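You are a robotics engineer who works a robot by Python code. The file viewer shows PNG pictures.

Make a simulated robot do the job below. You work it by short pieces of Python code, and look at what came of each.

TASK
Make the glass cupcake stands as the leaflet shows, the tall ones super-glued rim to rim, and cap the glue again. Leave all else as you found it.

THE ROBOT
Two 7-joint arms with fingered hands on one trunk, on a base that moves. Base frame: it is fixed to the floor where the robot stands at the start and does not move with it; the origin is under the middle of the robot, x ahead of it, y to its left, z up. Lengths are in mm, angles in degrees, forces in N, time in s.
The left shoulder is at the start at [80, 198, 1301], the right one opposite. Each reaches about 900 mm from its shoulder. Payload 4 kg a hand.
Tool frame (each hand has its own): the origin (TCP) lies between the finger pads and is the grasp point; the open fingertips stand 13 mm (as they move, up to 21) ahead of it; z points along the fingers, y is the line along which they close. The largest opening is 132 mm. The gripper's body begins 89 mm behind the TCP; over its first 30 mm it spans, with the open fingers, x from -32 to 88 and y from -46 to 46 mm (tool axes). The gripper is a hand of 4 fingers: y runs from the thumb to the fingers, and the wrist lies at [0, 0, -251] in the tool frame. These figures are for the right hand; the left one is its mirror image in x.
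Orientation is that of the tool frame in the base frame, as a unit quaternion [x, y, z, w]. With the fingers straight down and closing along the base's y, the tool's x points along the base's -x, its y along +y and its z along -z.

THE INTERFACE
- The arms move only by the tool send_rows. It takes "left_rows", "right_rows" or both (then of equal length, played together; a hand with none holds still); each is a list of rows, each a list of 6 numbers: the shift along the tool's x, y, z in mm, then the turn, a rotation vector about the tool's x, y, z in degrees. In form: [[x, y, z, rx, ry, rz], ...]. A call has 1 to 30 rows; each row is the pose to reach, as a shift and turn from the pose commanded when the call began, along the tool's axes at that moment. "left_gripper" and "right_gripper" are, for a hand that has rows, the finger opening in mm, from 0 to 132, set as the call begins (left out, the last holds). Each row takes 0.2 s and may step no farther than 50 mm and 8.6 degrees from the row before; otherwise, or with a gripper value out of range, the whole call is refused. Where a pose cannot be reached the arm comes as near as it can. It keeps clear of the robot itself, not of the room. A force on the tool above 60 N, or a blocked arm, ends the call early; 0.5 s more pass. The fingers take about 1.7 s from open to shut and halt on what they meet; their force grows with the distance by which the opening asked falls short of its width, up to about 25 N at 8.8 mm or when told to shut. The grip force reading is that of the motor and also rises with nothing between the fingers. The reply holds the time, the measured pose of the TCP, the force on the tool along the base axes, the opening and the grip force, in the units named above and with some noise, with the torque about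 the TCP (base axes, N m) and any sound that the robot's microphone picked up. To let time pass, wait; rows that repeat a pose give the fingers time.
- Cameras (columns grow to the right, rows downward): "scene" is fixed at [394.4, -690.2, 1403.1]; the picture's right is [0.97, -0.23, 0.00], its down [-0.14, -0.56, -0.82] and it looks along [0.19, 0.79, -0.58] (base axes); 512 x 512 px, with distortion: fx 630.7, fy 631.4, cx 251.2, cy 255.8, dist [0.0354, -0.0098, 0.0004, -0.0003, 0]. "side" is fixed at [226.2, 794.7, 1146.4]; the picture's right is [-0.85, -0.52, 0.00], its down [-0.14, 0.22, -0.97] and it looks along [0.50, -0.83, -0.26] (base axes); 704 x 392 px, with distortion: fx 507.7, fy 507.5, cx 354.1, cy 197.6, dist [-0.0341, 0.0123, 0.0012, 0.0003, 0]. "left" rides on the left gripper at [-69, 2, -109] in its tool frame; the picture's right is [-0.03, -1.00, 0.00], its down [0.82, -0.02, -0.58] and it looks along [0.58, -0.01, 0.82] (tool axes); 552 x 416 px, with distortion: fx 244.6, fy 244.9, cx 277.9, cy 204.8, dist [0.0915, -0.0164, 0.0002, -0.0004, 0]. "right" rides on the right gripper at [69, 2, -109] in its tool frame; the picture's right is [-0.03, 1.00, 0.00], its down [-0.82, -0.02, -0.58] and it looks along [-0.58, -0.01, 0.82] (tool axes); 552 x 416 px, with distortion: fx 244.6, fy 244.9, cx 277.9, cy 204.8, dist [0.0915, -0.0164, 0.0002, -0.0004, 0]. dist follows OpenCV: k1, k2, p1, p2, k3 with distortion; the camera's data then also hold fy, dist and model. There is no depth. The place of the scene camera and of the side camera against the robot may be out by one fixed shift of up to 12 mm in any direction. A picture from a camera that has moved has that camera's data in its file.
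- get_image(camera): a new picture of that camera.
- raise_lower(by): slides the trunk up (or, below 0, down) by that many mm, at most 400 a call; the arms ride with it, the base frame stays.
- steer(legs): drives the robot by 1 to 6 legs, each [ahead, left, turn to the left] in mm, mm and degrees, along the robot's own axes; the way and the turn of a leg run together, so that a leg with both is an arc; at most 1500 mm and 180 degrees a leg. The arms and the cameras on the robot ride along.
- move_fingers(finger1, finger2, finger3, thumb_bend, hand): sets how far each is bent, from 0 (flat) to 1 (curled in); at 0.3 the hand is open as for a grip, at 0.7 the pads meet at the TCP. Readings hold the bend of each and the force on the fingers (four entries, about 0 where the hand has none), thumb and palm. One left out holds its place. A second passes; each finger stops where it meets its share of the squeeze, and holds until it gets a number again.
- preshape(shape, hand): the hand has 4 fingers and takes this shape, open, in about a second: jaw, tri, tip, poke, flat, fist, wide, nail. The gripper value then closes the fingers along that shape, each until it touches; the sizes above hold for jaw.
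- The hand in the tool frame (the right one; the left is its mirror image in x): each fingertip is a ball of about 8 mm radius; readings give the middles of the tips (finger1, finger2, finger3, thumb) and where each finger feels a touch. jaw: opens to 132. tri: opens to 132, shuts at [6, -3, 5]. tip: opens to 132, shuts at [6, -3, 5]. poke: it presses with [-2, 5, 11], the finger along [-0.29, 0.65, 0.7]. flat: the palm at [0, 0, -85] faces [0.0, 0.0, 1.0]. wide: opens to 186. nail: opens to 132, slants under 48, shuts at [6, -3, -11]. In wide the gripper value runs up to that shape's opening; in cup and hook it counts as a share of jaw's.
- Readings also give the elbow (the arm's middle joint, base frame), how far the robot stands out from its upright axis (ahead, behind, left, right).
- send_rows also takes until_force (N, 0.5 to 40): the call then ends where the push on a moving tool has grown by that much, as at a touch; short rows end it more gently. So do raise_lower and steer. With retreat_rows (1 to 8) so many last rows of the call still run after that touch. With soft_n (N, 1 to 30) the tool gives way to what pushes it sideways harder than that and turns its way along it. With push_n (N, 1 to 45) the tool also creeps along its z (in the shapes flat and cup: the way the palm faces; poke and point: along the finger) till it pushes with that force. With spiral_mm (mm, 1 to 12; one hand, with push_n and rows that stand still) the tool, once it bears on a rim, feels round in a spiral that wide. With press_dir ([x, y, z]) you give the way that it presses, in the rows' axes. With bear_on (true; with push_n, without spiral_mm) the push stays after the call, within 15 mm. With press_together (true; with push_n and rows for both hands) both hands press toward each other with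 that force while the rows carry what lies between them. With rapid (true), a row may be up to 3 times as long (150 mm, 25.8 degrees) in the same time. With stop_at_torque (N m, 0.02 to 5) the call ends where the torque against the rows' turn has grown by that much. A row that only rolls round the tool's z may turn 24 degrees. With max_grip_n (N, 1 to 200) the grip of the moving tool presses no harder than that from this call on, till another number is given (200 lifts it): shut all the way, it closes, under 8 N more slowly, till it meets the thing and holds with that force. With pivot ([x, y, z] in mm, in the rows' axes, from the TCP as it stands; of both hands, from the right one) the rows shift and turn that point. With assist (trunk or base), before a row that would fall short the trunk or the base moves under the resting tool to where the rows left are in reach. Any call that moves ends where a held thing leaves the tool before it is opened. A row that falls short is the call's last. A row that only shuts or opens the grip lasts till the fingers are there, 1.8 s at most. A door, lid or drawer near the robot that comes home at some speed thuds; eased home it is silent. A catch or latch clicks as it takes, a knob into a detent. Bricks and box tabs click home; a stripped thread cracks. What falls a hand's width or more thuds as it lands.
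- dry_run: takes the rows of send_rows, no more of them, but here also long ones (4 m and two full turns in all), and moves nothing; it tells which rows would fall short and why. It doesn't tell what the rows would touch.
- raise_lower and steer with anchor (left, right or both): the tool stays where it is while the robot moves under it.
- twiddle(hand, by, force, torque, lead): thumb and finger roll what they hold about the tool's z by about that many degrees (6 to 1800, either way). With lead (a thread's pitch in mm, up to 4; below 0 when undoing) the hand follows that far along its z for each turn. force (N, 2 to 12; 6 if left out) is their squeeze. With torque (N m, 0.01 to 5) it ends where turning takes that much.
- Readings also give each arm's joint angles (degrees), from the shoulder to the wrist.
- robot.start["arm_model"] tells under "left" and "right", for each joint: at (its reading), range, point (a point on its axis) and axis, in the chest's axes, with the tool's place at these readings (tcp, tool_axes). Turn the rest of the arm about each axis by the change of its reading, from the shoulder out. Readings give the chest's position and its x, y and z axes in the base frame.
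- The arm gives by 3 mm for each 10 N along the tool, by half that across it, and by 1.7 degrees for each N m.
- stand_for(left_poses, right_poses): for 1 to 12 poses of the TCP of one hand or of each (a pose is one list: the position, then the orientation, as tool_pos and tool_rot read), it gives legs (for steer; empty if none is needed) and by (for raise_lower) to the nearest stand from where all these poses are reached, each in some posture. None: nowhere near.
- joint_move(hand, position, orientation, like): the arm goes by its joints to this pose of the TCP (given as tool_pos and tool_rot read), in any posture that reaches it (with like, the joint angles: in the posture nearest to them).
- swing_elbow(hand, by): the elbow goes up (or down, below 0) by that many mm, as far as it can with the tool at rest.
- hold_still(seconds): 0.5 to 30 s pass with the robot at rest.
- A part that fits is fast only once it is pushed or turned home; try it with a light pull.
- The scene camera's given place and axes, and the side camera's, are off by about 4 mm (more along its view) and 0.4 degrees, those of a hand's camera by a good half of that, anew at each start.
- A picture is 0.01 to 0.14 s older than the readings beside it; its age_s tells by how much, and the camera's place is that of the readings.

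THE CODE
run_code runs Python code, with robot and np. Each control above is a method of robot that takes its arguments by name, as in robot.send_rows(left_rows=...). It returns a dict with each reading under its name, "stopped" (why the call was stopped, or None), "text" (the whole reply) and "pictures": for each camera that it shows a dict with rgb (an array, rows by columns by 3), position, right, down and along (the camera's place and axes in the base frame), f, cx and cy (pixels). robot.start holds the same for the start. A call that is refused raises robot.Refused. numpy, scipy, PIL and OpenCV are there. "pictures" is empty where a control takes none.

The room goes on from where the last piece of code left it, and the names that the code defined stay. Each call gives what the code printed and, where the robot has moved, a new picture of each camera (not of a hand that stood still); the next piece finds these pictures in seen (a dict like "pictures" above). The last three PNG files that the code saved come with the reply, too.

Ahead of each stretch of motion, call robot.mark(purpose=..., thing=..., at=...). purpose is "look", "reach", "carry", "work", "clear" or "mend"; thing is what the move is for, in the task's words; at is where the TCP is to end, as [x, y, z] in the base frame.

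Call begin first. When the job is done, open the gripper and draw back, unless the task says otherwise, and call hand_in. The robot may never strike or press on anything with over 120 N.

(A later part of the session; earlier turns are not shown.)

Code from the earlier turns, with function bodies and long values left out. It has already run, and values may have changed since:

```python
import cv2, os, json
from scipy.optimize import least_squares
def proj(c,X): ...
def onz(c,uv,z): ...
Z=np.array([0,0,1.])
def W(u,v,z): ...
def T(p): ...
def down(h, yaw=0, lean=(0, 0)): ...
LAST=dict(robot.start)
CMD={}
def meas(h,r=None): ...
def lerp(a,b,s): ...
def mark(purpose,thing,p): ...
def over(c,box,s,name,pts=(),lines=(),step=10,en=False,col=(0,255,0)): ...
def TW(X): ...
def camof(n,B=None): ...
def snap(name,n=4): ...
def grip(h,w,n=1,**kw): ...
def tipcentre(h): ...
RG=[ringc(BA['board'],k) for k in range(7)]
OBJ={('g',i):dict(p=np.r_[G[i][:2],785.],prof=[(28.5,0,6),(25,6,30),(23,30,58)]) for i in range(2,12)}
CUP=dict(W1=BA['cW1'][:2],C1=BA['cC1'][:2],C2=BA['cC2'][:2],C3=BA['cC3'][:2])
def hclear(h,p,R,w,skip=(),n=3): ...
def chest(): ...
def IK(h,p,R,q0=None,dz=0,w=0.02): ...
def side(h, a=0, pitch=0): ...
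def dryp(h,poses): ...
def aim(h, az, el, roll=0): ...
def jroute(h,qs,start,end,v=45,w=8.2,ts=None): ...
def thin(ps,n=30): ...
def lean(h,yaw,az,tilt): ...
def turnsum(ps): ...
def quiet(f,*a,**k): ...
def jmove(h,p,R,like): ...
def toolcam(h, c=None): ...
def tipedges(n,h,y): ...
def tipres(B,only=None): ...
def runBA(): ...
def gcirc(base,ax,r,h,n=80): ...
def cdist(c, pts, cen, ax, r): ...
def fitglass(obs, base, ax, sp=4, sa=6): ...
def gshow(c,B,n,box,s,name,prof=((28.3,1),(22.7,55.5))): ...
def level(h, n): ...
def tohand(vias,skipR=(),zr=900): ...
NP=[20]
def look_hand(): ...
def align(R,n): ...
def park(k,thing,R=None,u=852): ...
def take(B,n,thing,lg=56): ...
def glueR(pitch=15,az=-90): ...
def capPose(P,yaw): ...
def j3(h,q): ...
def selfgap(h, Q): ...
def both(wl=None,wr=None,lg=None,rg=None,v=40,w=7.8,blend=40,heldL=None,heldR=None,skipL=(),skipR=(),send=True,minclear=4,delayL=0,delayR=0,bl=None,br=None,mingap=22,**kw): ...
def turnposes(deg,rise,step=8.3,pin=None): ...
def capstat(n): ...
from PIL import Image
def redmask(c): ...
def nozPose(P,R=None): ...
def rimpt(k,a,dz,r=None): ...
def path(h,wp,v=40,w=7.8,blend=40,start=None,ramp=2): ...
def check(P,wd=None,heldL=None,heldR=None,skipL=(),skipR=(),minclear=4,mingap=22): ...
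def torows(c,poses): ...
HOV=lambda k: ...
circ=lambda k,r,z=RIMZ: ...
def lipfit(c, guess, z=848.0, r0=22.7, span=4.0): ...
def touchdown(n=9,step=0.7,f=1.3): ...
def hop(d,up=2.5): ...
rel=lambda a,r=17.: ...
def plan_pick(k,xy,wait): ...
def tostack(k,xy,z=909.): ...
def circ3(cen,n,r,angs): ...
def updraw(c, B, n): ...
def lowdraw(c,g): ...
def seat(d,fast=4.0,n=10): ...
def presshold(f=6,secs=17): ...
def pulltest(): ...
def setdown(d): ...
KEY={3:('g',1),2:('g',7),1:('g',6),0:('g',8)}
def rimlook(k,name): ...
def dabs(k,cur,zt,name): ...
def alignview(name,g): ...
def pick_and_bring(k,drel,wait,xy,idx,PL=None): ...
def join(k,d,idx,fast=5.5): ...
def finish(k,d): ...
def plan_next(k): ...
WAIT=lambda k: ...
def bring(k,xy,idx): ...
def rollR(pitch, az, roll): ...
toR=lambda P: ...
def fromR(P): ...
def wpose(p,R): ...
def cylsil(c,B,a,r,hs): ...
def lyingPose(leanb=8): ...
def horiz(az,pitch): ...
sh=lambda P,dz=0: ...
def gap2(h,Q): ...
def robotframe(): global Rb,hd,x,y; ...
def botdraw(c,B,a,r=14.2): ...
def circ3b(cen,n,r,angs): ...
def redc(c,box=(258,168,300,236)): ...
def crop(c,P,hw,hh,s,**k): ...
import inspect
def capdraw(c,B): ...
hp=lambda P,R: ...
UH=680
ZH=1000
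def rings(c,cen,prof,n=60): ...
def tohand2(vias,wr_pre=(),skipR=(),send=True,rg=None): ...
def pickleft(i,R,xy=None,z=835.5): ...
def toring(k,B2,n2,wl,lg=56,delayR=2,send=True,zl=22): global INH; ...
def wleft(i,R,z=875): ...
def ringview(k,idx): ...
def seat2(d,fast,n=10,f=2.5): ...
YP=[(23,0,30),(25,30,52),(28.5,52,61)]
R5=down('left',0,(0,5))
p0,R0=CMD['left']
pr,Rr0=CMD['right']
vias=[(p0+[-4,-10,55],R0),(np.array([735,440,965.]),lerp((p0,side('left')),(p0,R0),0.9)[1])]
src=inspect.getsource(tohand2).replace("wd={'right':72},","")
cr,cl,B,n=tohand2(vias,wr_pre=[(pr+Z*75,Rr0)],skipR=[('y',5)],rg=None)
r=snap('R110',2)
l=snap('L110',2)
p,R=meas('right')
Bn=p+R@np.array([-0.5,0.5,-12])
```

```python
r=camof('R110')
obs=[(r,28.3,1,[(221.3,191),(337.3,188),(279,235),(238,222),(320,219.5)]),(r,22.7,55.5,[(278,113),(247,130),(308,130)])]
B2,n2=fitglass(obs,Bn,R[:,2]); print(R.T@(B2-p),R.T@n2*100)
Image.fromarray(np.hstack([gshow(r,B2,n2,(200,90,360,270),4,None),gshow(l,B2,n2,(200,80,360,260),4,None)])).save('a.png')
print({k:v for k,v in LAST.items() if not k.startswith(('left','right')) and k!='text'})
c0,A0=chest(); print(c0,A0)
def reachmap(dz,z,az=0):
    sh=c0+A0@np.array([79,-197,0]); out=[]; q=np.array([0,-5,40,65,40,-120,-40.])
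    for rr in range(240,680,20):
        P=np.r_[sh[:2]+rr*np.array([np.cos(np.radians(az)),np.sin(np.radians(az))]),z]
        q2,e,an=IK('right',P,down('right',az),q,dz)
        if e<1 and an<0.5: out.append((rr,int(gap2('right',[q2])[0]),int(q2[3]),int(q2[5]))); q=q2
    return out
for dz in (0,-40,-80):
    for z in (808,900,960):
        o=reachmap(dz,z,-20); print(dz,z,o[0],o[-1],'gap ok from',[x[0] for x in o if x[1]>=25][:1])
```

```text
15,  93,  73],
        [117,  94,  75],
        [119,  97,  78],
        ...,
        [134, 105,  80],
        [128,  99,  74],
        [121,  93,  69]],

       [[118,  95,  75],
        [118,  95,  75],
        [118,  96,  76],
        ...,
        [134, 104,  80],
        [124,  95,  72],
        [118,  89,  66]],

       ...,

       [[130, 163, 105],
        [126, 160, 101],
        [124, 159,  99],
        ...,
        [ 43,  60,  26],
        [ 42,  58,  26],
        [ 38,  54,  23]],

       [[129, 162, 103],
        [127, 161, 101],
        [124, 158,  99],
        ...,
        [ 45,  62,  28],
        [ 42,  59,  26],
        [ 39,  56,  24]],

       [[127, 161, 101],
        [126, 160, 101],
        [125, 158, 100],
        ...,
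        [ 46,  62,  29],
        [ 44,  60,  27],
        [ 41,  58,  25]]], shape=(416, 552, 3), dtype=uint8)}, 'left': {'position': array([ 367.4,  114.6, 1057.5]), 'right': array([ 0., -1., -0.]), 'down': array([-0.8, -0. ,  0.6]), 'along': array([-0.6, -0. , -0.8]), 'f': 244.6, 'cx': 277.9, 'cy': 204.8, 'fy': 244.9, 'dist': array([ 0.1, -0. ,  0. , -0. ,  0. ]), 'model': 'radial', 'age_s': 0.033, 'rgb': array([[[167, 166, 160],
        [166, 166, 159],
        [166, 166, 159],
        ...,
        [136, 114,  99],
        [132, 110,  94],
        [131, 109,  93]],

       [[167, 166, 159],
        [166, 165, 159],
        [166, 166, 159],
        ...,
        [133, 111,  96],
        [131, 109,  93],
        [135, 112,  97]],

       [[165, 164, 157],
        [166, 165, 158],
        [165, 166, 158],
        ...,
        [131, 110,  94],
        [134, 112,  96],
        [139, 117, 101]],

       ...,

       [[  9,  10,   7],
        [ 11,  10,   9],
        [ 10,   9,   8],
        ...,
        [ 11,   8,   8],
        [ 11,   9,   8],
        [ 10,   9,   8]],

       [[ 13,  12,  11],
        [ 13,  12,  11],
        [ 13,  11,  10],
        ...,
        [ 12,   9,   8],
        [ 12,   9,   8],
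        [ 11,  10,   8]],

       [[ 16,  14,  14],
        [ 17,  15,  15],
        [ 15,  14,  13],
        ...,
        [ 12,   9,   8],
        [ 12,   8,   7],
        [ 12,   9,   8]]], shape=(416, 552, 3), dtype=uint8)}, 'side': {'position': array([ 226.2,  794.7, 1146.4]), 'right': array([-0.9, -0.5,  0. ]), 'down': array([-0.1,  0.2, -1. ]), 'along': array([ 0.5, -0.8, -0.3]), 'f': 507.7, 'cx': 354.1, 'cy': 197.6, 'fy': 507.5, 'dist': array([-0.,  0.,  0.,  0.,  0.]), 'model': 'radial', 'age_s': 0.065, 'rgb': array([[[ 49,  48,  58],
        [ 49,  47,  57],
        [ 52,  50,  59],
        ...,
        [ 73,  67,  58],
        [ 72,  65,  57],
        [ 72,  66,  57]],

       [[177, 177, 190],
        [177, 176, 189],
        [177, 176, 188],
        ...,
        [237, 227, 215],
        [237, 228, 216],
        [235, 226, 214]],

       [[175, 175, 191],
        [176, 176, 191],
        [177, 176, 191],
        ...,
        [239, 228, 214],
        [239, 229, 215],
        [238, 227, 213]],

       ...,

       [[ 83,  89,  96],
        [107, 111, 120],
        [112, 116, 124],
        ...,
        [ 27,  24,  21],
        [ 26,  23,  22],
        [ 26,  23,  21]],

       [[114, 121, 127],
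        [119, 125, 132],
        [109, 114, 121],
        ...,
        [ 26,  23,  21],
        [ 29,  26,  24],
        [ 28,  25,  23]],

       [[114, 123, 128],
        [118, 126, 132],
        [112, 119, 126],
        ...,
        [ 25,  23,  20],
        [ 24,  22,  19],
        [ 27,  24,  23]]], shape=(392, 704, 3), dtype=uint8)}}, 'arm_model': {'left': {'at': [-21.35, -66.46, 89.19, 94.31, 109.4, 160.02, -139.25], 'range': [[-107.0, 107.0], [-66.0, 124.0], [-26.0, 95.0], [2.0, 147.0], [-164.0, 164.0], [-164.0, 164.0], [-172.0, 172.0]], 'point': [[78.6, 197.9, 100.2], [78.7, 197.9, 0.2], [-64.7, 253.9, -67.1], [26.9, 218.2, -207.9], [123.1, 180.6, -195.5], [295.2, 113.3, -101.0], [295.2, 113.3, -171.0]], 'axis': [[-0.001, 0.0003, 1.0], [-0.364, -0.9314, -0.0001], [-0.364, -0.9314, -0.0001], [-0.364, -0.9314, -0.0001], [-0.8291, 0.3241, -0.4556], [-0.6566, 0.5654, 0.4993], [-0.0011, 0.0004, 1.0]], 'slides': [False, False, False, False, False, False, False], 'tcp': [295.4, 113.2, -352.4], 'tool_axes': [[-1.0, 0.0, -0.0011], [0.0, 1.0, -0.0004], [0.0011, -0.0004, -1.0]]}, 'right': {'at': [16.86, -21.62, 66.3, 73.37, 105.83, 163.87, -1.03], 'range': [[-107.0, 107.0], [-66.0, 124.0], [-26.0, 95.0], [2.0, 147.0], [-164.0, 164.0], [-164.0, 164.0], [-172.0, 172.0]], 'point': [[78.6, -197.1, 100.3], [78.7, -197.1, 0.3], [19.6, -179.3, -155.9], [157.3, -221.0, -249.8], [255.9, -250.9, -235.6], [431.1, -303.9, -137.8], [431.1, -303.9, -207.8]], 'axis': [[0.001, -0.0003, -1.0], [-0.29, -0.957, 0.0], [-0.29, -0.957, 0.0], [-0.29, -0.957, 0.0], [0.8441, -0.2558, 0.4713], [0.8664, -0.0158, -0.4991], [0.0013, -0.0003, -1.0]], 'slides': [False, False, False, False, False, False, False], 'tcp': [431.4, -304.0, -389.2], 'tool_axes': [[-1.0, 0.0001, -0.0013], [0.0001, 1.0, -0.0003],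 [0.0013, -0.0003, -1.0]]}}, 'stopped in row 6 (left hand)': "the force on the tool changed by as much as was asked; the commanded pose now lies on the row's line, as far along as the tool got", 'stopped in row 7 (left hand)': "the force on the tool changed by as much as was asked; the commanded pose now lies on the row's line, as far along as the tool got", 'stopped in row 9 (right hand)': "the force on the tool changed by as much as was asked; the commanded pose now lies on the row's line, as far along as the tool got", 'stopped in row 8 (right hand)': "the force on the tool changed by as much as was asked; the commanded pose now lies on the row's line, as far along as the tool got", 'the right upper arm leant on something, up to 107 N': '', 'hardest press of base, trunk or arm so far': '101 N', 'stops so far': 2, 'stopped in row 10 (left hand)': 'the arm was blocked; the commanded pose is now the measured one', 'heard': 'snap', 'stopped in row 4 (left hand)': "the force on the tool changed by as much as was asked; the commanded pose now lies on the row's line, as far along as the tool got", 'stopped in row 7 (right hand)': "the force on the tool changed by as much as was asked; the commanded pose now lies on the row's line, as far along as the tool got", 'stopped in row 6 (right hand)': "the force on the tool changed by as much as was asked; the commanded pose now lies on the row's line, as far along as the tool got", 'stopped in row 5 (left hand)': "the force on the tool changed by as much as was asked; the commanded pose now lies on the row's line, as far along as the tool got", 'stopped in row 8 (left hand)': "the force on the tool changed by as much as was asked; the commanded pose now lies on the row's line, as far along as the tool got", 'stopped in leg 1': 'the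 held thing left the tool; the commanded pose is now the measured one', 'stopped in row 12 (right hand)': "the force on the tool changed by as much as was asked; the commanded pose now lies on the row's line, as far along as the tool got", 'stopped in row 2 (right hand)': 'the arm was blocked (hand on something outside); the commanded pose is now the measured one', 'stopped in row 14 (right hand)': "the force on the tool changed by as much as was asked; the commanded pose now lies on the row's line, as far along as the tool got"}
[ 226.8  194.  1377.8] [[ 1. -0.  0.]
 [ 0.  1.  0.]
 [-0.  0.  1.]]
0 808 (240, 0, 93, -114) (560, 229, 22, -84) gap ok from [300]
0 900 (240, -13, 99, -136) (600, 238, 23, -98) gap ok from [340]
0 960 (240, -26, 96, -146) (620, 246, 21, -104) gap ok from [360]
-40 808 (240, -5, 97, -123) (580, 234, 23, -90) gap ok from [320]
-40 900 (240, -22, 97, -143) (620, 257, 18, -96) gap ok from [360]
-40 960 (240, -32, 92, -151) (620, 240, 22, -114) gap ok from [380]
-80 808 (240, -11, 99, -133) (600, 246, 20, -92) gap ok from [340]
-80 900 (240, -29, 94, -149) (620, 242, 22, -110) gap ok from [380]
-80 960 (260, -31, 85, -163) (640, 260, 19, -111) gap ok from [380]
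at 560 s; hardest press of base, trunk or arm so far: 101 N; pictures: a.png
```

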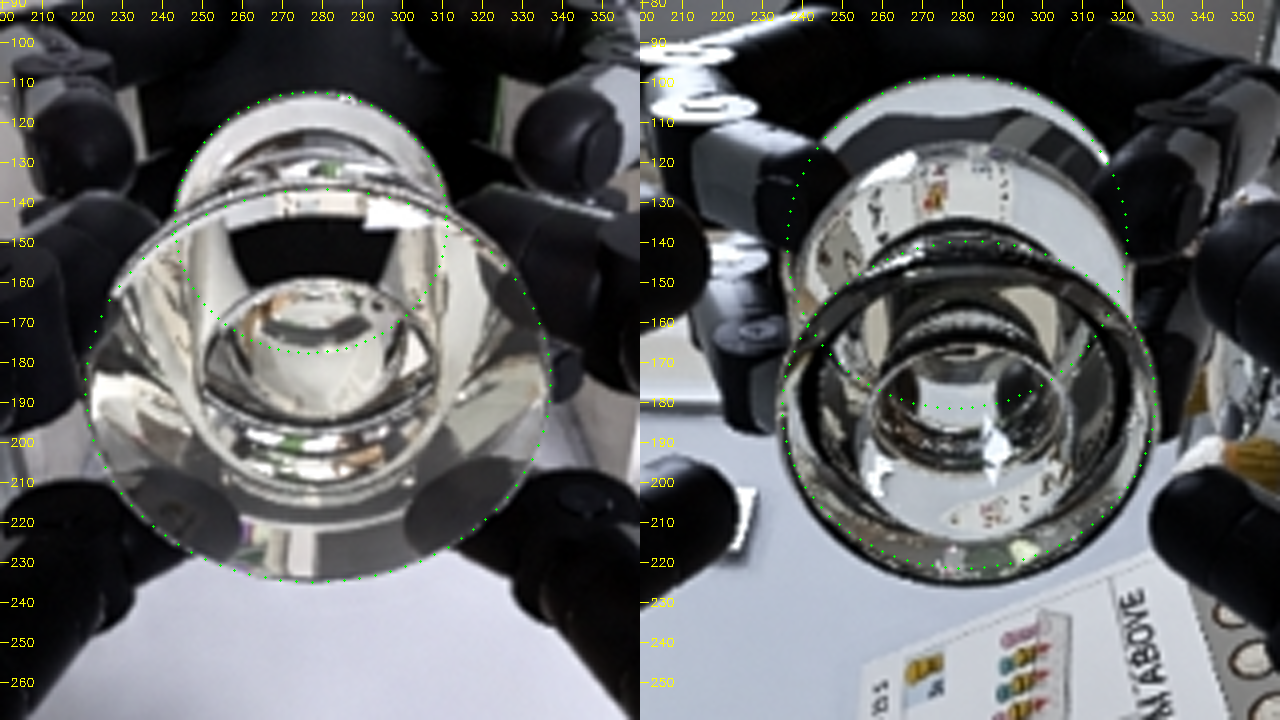

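```python
print([ (k,v) for k,v in LAST.items() if ('stand' in k or 'robot' in k or 'base' in k) and len(str(v))<200])
def evalstand(du,dv,dz,pts):
    sh=c0+A0@np.array([79,-197,0])+[du,dv,0]; o=[]
    for nm,P,yaw in pts:
        P=np.array(P,float); d=P[:2]-sh[:2]; az=np.degrees(np.arctan2(d[1],d[0]))
        q,e,an=IK('right',P-[du,dv,0],down('right',yaw),np.array([-az,-5,40,65,40,-120,-40.]),dz)
        o.append('%s r%d az%d e%.0f J4=%d g%d'%(nm,np.linalg.norm(d),az,e,q[3],gap2('right',[q])[0]))
    print((du,dv,dz),' | '.join(o))
pk=lambda n,z=809:(n,np.r_[CUP[n],z],0); pl=lambda k,z:('k%d@%d'%(k,z),np.r_[RG[k][:2],z],0)
evalstand(0,0,0,[pk('C1'),pk('C1',930),pk('W1'),pk('C2'),pk('C3'),pl(4,905),pl(5,905),pl(6,905),pl(6,960),pl(0,965)])
for du,dv in ((125,-215),(125,-160),(140,-190)):
    evalstand(du,dv,0,[pk('C2'),pk('C2',950),pk('C3'),pk('C3',950),pk('W2'),pk('W3'),pk('W4'),pl(4,960),pl(5,960),pl(6,905),pl(0,965),pl(1,965),pl(2,965),pl(3,965)])
s=snap('S110',2)
Image.fromarray(cv2.resize(s['rgb'],None,fx=2,fy=2,interpolation=cv2.INTER_CUBIC)).save('a.png')
```

```text
[('robot x, y, heading', [195.6, 221.1, 7.8]), ('stands out', [519.0, 275.0, 338.0, 317.0]), ('hardest press of base, trunk or arm so far', '101 N')]
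(0, 0, 0) C1 r409 az-34 e0 J4=65 g90 | C1 r409 az-34 e0 J4=69 g72 | W1 r469 az-44 e0 J4=53 g133 | C2 r559 az-22 e0 J4=24 g227 | C3 r582 az-34 e11 J4=18 g245 | k4@905 r410 az27 e0 J4=62 g83 | k5@905 r377 az15 e0 J4=69 g66 | k6@905 r364 az1 e0 J4=73 g52 | k6@960 r364 az1 e0 J4=67 g42 | k0@965 r510 az27 e0 J4=43 g124
(125, -215, 0) C2 r392 az0 e0 J4=65 g79 | C2 r392 az0 e0 J4=64 g57 | C3 r374 az-17 e0 J4=70 g66 | C3 r374 az-17 e0 J4=70 g40 | W2 r534 az2 e0 J4=34 g183 | W3 r560 az-12 e0 J4=23 g226 | W4 r461 az-11 e0 J4=53 g125 | k4@960 r469 az59 e0 J4=44 g98 | k5@960 r394 az52 e0 J4=55 g102 | k6@905 r328 az43 e0 J4=75 g98 | k0@965 r556 az53 e0 J4=35 g125 | k1@965 r487 az47 e0 J4=43 g103 | k2@965 r425 az39 e0 J4=51 g89 | k3@965 r375 az28 e0 J4=61 g75
(125, -160, 0) C2 r396 az-7 e0 J4=65 g80 | C2 r396 az-7 e0 J4=65 g56 | C3 r394 az-25 e0 J4=67 g79 | C3 r394 az-25 e0 J4=68 g54 | W2 r534 az-3 e0 J4=34 g187 | W3 r574 az-18 e6 J4=18 g243 | W4 r475 az-18 e0 J4=50 g138 | k4@960 r422 az55 e0 J4=50 g100 | k5@960 r352 az47 e0 J4=63 g104 | k6@905 r293 az35 e0 J4=83 g89 | k0@965 r513 az50 e0 J4=40 g110 | k1@965 r448 az42 e0 J4=48 g94 | k2@965 r393 az33 e0 J4=57 g81 | k3@965 r352 az20 e0 J4=66 g63
(140, -190, 0) C2 r378 az-3 e0 J4=68 g71 | C2 r378 az-3 e0 J4=67 g47 | C3 r368 az-22 e0 J4=72 g63 | C3 r368 az-22 e0 J4=71 g36 | W2 r519 az0 e0 J4=39 g169 | W3 r551 az-15 e0 J4=28 g213 | W4 r452 az-15 e0 J4=55 g119 | k4@960 r440 az59 e0 J4=47 g100 | k5@960 r365 az52 e0 J4=60 g108 | k6@905 r300 az41 e0 J4=81 g99 | k0@965 r527 az53 e0 J4=38 g113 | k1@965 r458 az46 e0 J4=46 g97 | k2@965 r398 az37 e0 J4=55 g86 | k3@965 r350 az26 e0 J4=66 g71
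at 560 s; hardest press of base, trunk or arm so far: 101 N; pictures: a.png
```

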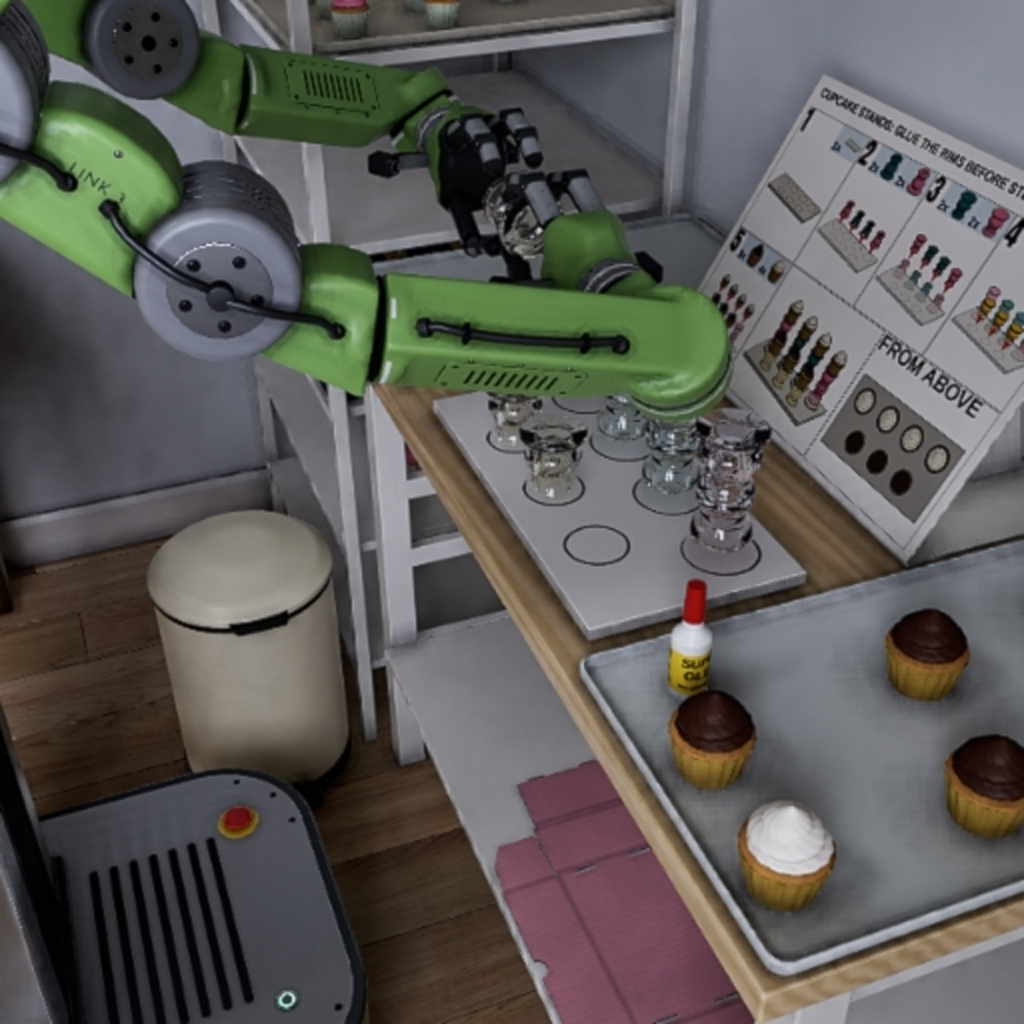

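```python
RP=down('left',10,(0,3))
p0,R0=CMD['left']; a=(np.array([697.,542,938]),RP)
wlp=[(p0+[0,50,0],R0),(np.array([690,430,970.]),lerp((p0,R0),a,0.85)[1]),a]
P=toring(6,B2,n2,wlp,send=False,zl=14)
tgt,Rd=toring(6,B2,n2,wlp,zl=14)
lip=ringview(6,111)
```

```text
left 16 rows [(22.3, 'rack'), (48.5, ('g', 8)), (90.8, ('g', 6))] column gap 43 end q [  19.  -13.   63.   57.   47. -135.  -50.]
right 16 rows [(7.7, 'table'), (19.1, ('y', 5)), (28.2, ('g', 7))] column gap 43 end q [  -1.  -17.   44.   74.   45. -125.  -45.]
hand to hand min 11.0 at row 0 end 402.0
['every row is in reach']
gap2 [np.float64(32.0), np.float64(36.0)]
left 16 rows [(22.3, 'rack'), (48.5, ('g', 8)), (90.8, ('g', 6))] column gap 43 end q [  19.  -13.   63.   57.   47. -135.  -50.]
right 16 rows [(7.7, 'table'), (19.1, ('y', 5)), (28.2, ('g', 7))] column gap 43 end q [  -1.  -17.   44.   74.   45. -125.  -45.]
hand to hand min 11.0 at row 0 end 402.0
['every row is in reach']
gap2 [np.float64(32.0), np.float64(36.0)]
Traceback (most recent call last):
  File "code196", line 5, in <module>
    tgt,Rd=toring(6,B2,n2,wlp,zl=14)
           ~~~~~~^^^^^^^^^^^^^^^^^^^
  File "code180", line 11, in toring
    assert ok
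           ^^
AssertionError
at 560 s; hardest press of base, trunk or arm so far: 101 N; pictures: scene, side
```

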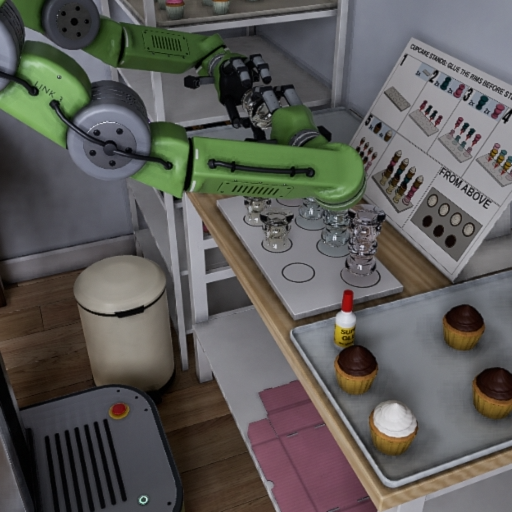

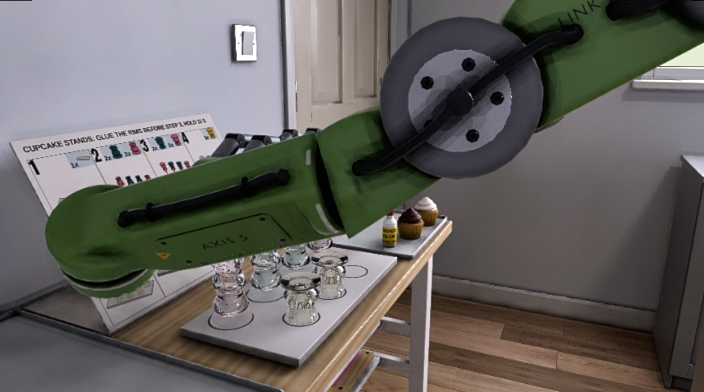

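```python
wlp=[(p0+[4,50,0],R0),(np.array([705,430,970.]),lerp((p0,R0),a,0.85)[1]),(np.array([702.,540,938]),RP)]
tgt,Rd=toring(6,B2,n2,wlp,zl=15)
lip=ringview(6,111)
```

```text
left 16 rows [(22.2, 'rack'), (47.8, ('g', 8)), (90.2, ('g', 6))] column gap 52 end q [  19.  -12.   63.   56.   47. -134.  -50.]
right 16 rows [(8.7, 'table'), (19.5, ('y', 5)), (28.2, ('g', 7))] column gap 43 end q [  -1.  -17.   44.   74.   45. -125.  -45.]
hand to hand min 11.0 at row 0 end 400.0
['every row is in reach']
gap2 [np.float64(41.0), np.float64(36.0)]
t 563.7 stopped: None []
  left pos [704.2 542.2 935.8] err [ 2.2  2.2 -2.2] rot err 0.46 F [-0.3 -0.9  0.2] w 56.0 gf 0.1 ff [0.0, 0.0, 0.1, 0.1, 0.0, 0.1] 
     q [18.8, -11.5, 63.2, 54.5, 46.7, -133.6, -50.7] elbow [ 419.9  430.1 1136.5]
  right pos [673.8   6.  855.3] err [-0.9 -1.5 -0.4] rot err 0.21 F [ 0.3  0.5 -0.7] w 33.3 gf 9.8 ff [14.4, 10.7, 14.2, 0.0, 9.8, 0.1] 
     q [-0.4, -17.7, 44.3, 74.4, 44.8, -124.6, -45.5] elbow [ 362.4   -3.  1085. ]
lip [670.2   5.1 807.4] ring [671.2   6.3 793.2] axis [   0.1   -0.4 -100. ]
at 564 s; hardest press of base, trunk or arm so far: 101 N; pictures: scene, right, left, side, a.png
```

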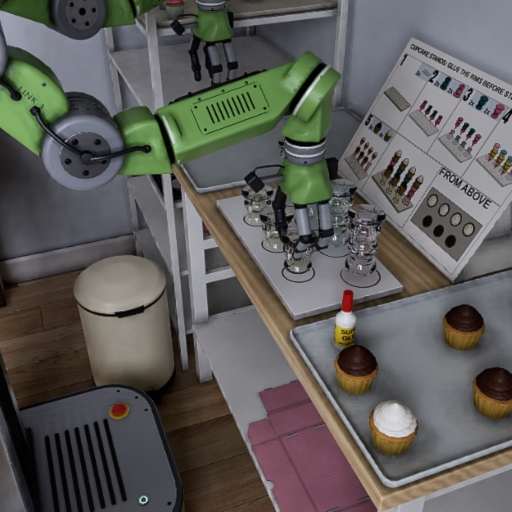

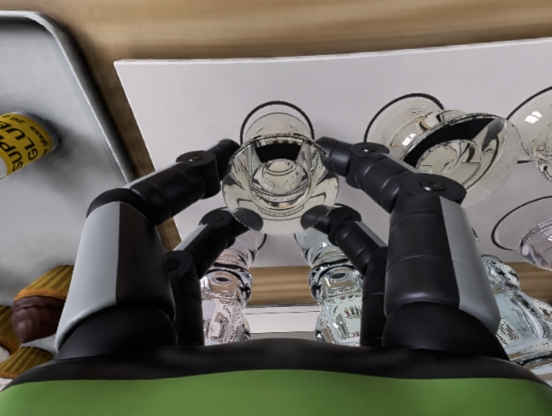

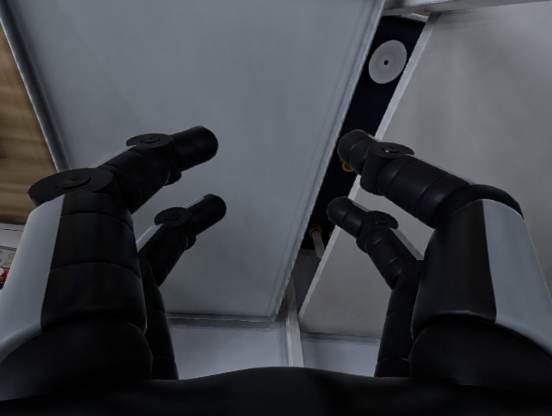

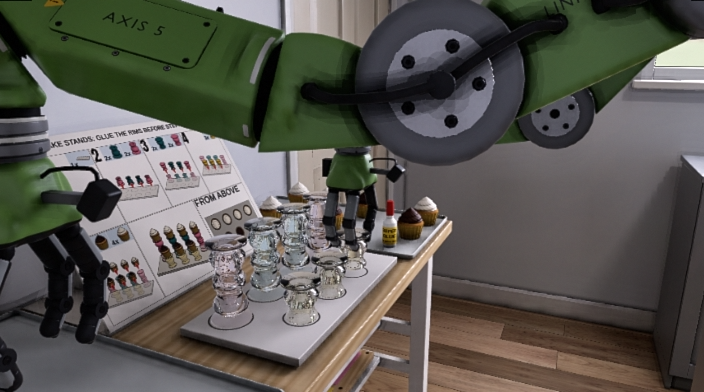

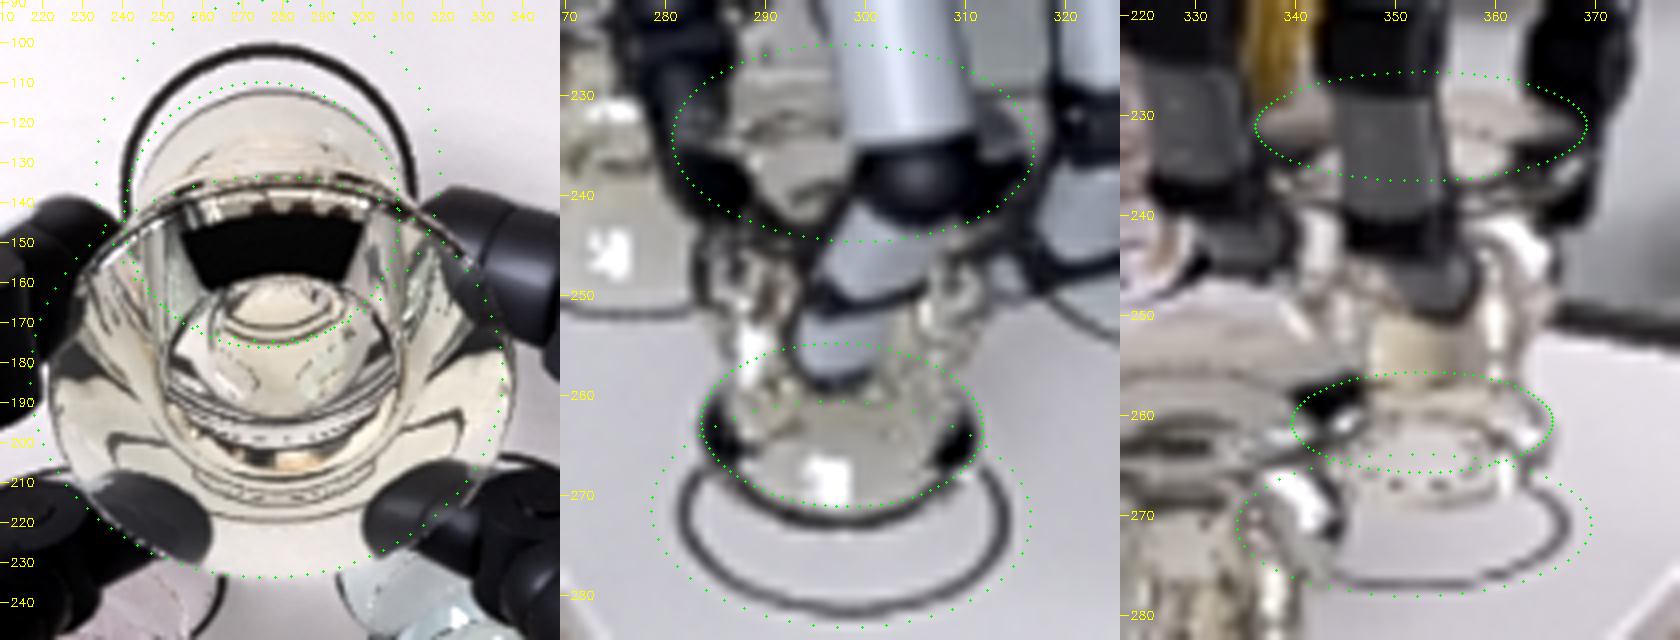

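```python
seat2((0.8,0.4),10.5)
lip=ringview(6,112)
s=snap('S112',6); d=snap('D112',6)
Image.fromarray(np.hstack([over(s,(325,335,430,465),8,None,en=0.8),over(d,(375,185,450,250),13,None,en=0.8)[:,:,:][:845].copy() if False else np.pad(over(d,(375,185,450,250),13,None,en=0.8),((0,195),(0,0),(0,0)))])).save('b.png')
```

```text
t 565.8 stopped: stopped in row 8 (right hand): the force on the tool changed by as much as was asked; the commanded pose now lies on the row's line, as far along as the tool got []
  right pos [675.3   6.7 842.6] err [0. 0. 0.] rot err 0.00 F [-0.   0.7  2.4] w 33.3 gf 11.1 ff [16.2, 12.0, 15.2, 0.0, 11.6, 0.1] 
     q [-0.5, -16.6, 42.3, 73.5, 43.1, -121.6, -47.3] elbow [ 363.5   -7.2 1082.7]
lip [671.8   5.9 794.7] ring [671.2   6.3 793.2] axis [   0.3   -0.2 -100. ]
at 566 s; hardest press of base, trunk or arm so far: 101 N; pictures: scene, right, side, a.png, b.png
```

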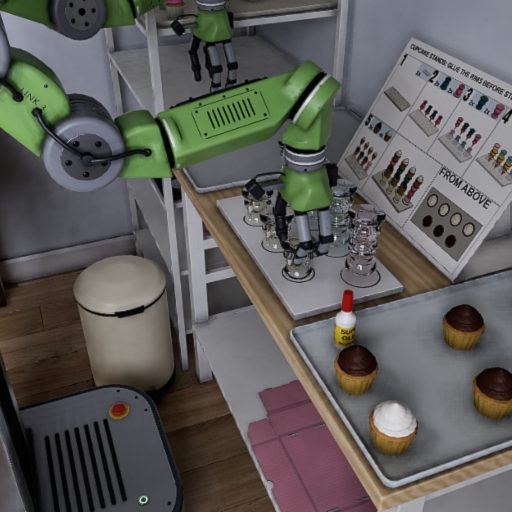

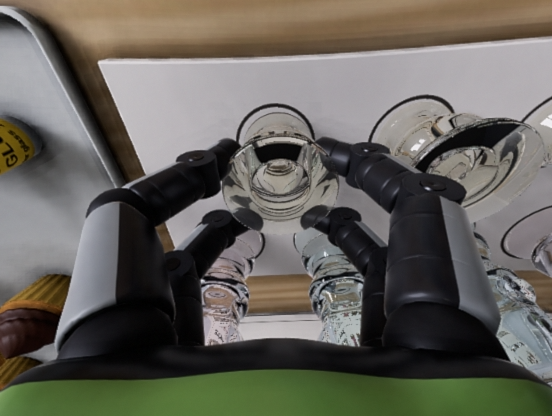

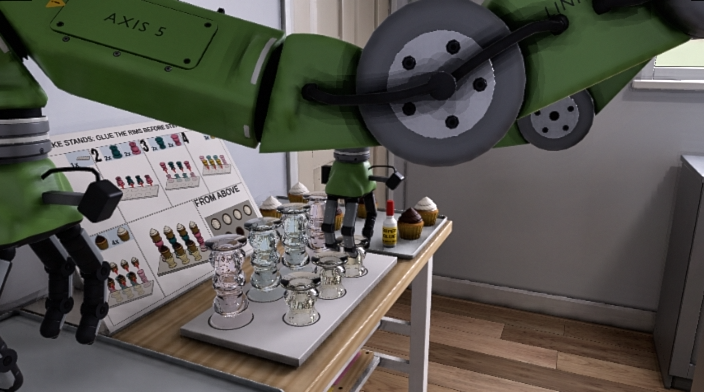

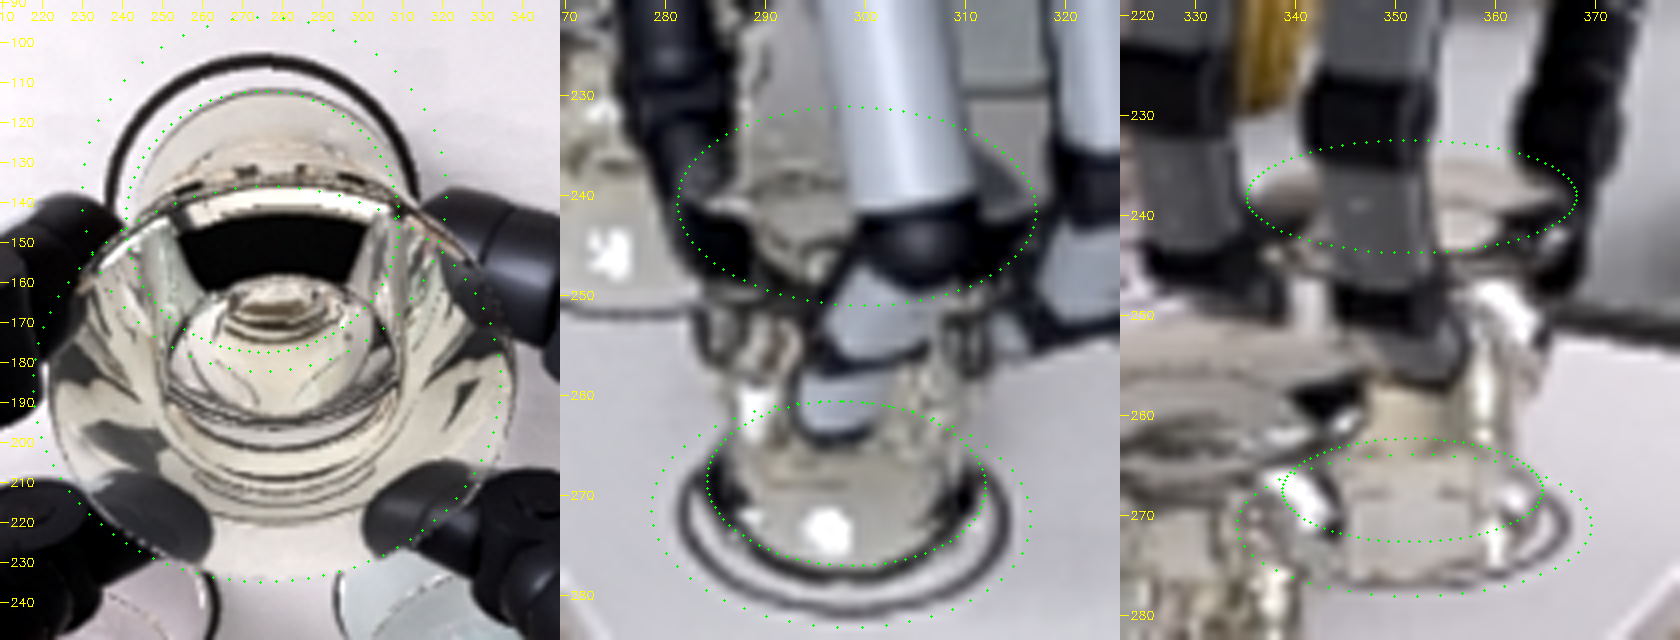

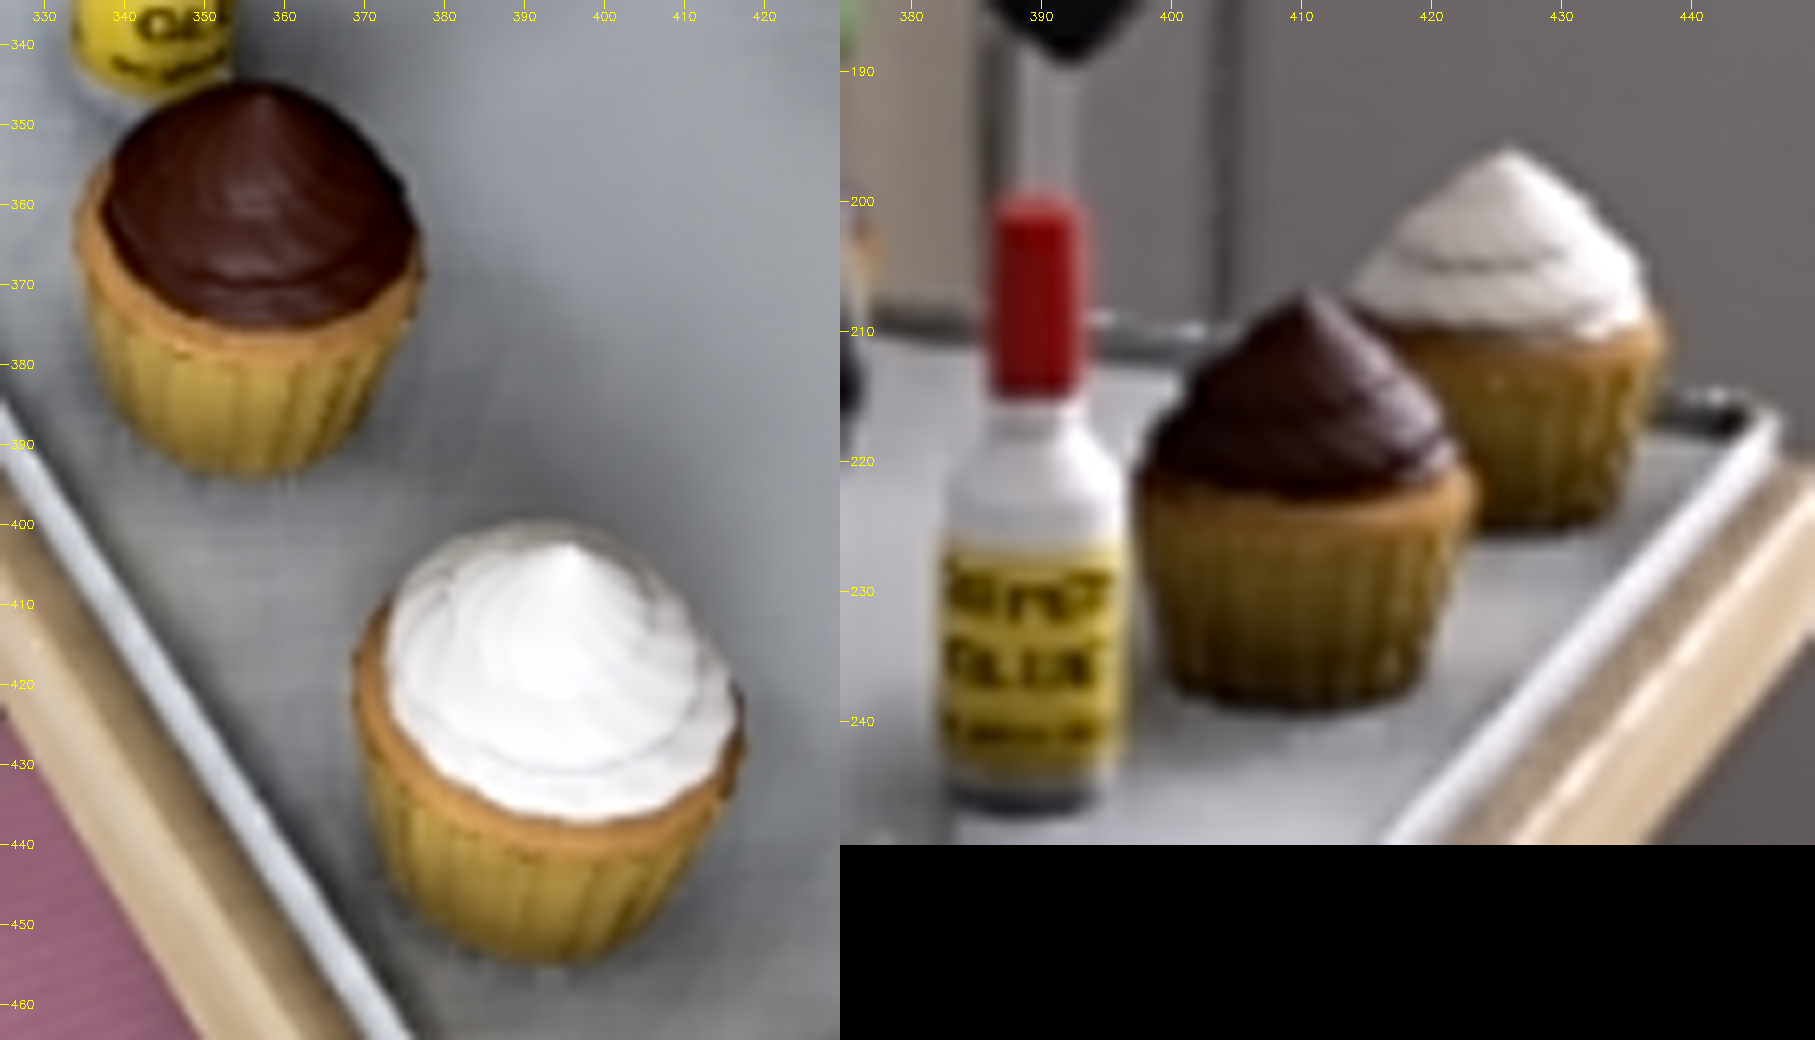

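```python
Zv=np.array([0,0,1.])
def fcup(x):
    r0,r1,h1,ht=x[4:8]; res=[]
    C=np.r_[x[0:2],784.5]; Wc=np.r_[x[2:4],784.5]
    res+=list(cdist(s,[(333.7,364),(377.6,368)],C+Zv*h1,Zv,r1))+list(cdist(s,[(356,394.4),(345,391),(366,390.5)],C,Zv,r0))
    res+=list(cdist(d,[(410,239.6)],C,Zv,r0))
    for c,cen,pt,h,rr,sg in((d,C,(397,222.5),h1,r1,-1),(d,C,(423.7,222.5),h1,r1,1),(d,Wc,(438.2,211),h1,r1,1),(d,C,(399.8,236.5),1,r0,-1),(d,C,(419.6,236.5),1,r0,1)):
        uv=proj(c,TW(circ3(cen+Zv*h,Zv,rr,np.arange(0,360,2)))); i=np.argmax(sg*uv[:,0]); res+=[uv[i,0]-pt[0],0.5*(uv[i,1]-pt[1])]
    res+=list(cdist(s,[(368.4,422),(417.8,426)],Wc+Zv*h1,Zv,r1))+list(cdist(s,[(393,455),(381,451),(403,451)],Wc,Zv,r0))+list(cdist(d,[(427,225.7)],Wc,Zv,r0))
    res+=[0.5*(proj(d,W(*(C+Zv*ht)))[0,1]-206.5),0.5*(proj(d,W(*(Wc+Zv*ht)))[0,1]-195.7)]
    return np.array(res)
so=least_squares(fcup,np.r_[CUP['C1'],CUP['W1'],20,28,35,64]); print(so.x,np.sqrt(np.mean(so.fun**2)))
CR0,CR1,CH1,CHT=so.x[4:8]
def cupdraw(c,xy,z0=784.5): return rings(c,xy,[(CR0,z0),(CR1,z0+CH1)],60)+[proj(c,W(xy[0],xy[1],z0+CHT))]
L=sum([cupdraw(s,xy) for xy in (so.x[0:2],so.x[2:4],CUP['C2'],CUP['C3'])],[])
Image.fromarray(over(s,(320,290,512,465),6,None,lines=L,en=0.8)).save('a.png')
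Image.fromarray(over(d,(375,185,450,250),13,None,lines=cupdraw(d,so.x[0:2])+cupdraw(d,so.x[2:4]),en=0.8)).save('b.png')
```

```text
[ 644.3 -235.7  639.8 -335.4   21.1   28.6   30.2   65. ] 0.3377825085949524
at 566 s; hardest press of base, trunk or arm so far: 101 N; pictures: a.png, b.png
```

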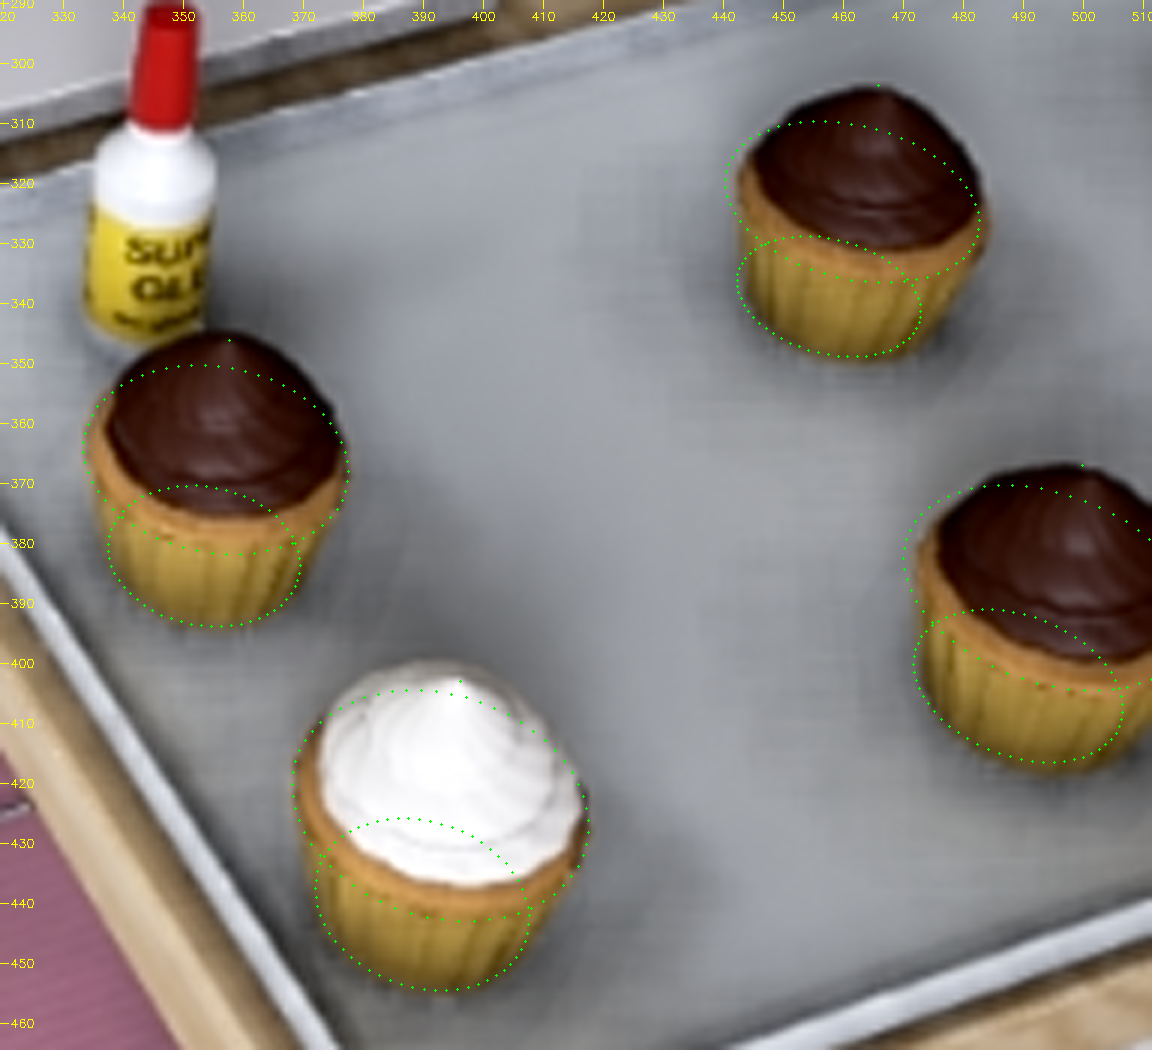

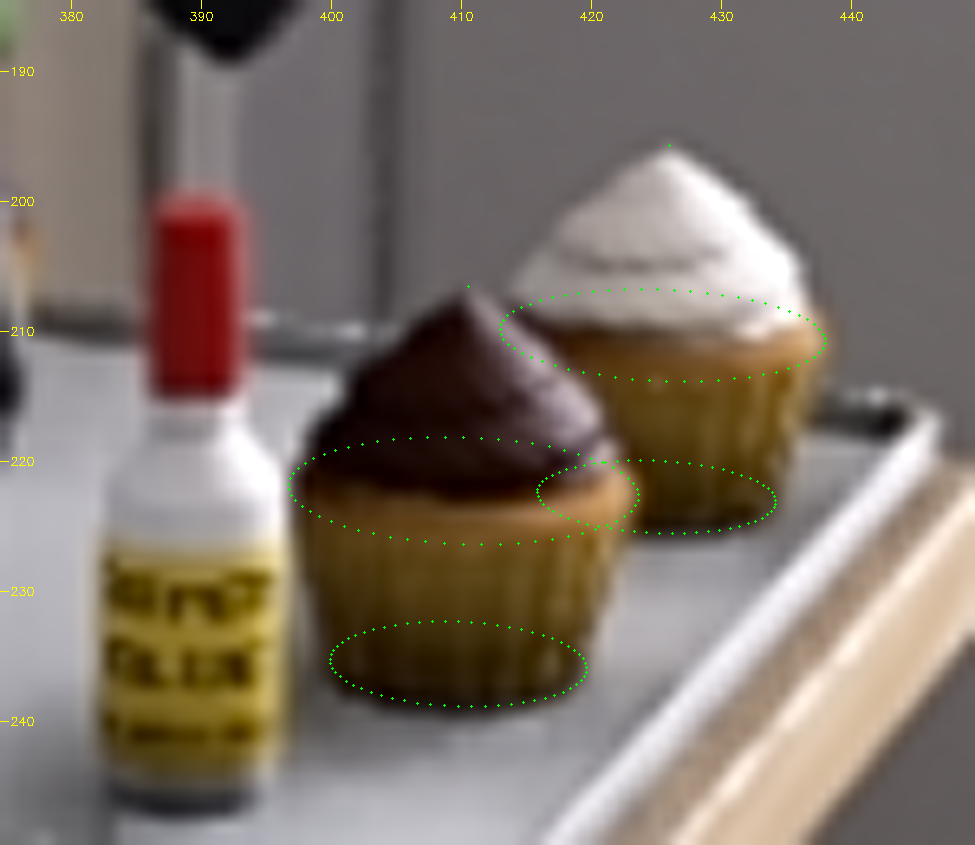

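```python
CUP['C1']=np.array([644.3,-235.7]); CUP['W1']=np.array([639.8,-335.4]); CUP['C2']=np.array([826.3,-217.0]); CUP['C3']=np.array([790.3,-333.0])
CP=[(22,0,6),(25,6,16),(28.8,16,40),(21,40,50),(13,50,58),(5,58,66)]
for k_,v_ in CUP.items(): OBJ[('c',k_)]=dict(p=np.r_[v_,784.5],prof=CP)
OBJ[('y',6)]=dict(p=np.r_[RG[6][:2],793.5],prof=YP)
print([np.round(T(onz(s,np.array(uv,float),797.)),1) for uv in [(400,484),(450,466),(510,443),(375,466),(340,412)]])
def scan(name,P,skip,w=64,yaws=range(-120,121,15)):
    print(name,' '.join('%d:%.0f'%(y_,min(hclear('right',np.array(P,float)+Z*dz_,down('right',y_),w,skip=skip)[0][0] for dz_ in (0,20,40))) for y_ in yaws))
for n_ in ('C1','W1'): scan(n_,np.r_[CUP[n_],809],[('c',n_),'table']+([('c','C1')] if n_=='W1' else []))
scan('k4',np.r_[RG[4][:2],879],[('y',4)])
scan('k0',np.r_[RG[0][:2],939],[KEY[0]])
print(KEY)
```

```text
[array([ 612.4, -399.4,  797. ]), array([ 677.9, -399.3,  797. ]), array([ 762.5, -397.4,  797. ]), array([ 598.4, -369.1,  797. ]), array([ 597.8, -284.4,  797. ])]
C1 -120:20 -105:19 -90:21 -75:21 -60:9 -45:-0 -30:-1 -15:6 0:-2 15:1 30:11 45:20 60:31 75:42 90:34 105:21 120:9
W1 -120:62 -105:60 -90:64 -75:61 -60:61 -45:66 -30:76 -15:87 0:95 15:89 30:77 45:67 60:62 75:60 90:64 105:61 120:61
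k4 -120:11 -105:8 -90:8 -75:8 -60:11 -45:7 -30:10 -15:18 0:23 15:18 30:10 45:7 60:11 75:8 90:8 105:8 120:11
k0 -120:28 -105:38 -90:49 -75:38 -60:29 -45:22 -30:18 -15:18 0:23 15:18 30:18 45:21 60:28 75:38 90:49 105:38 120:29
{3: ('g', 1), 2: ('g', 7), 1: ('g', 6), 0: ('g', 8)}
at 566 s; hardest press of base, trunk or arm so far: 101 N; pictures: none, as the robot has not moved
```

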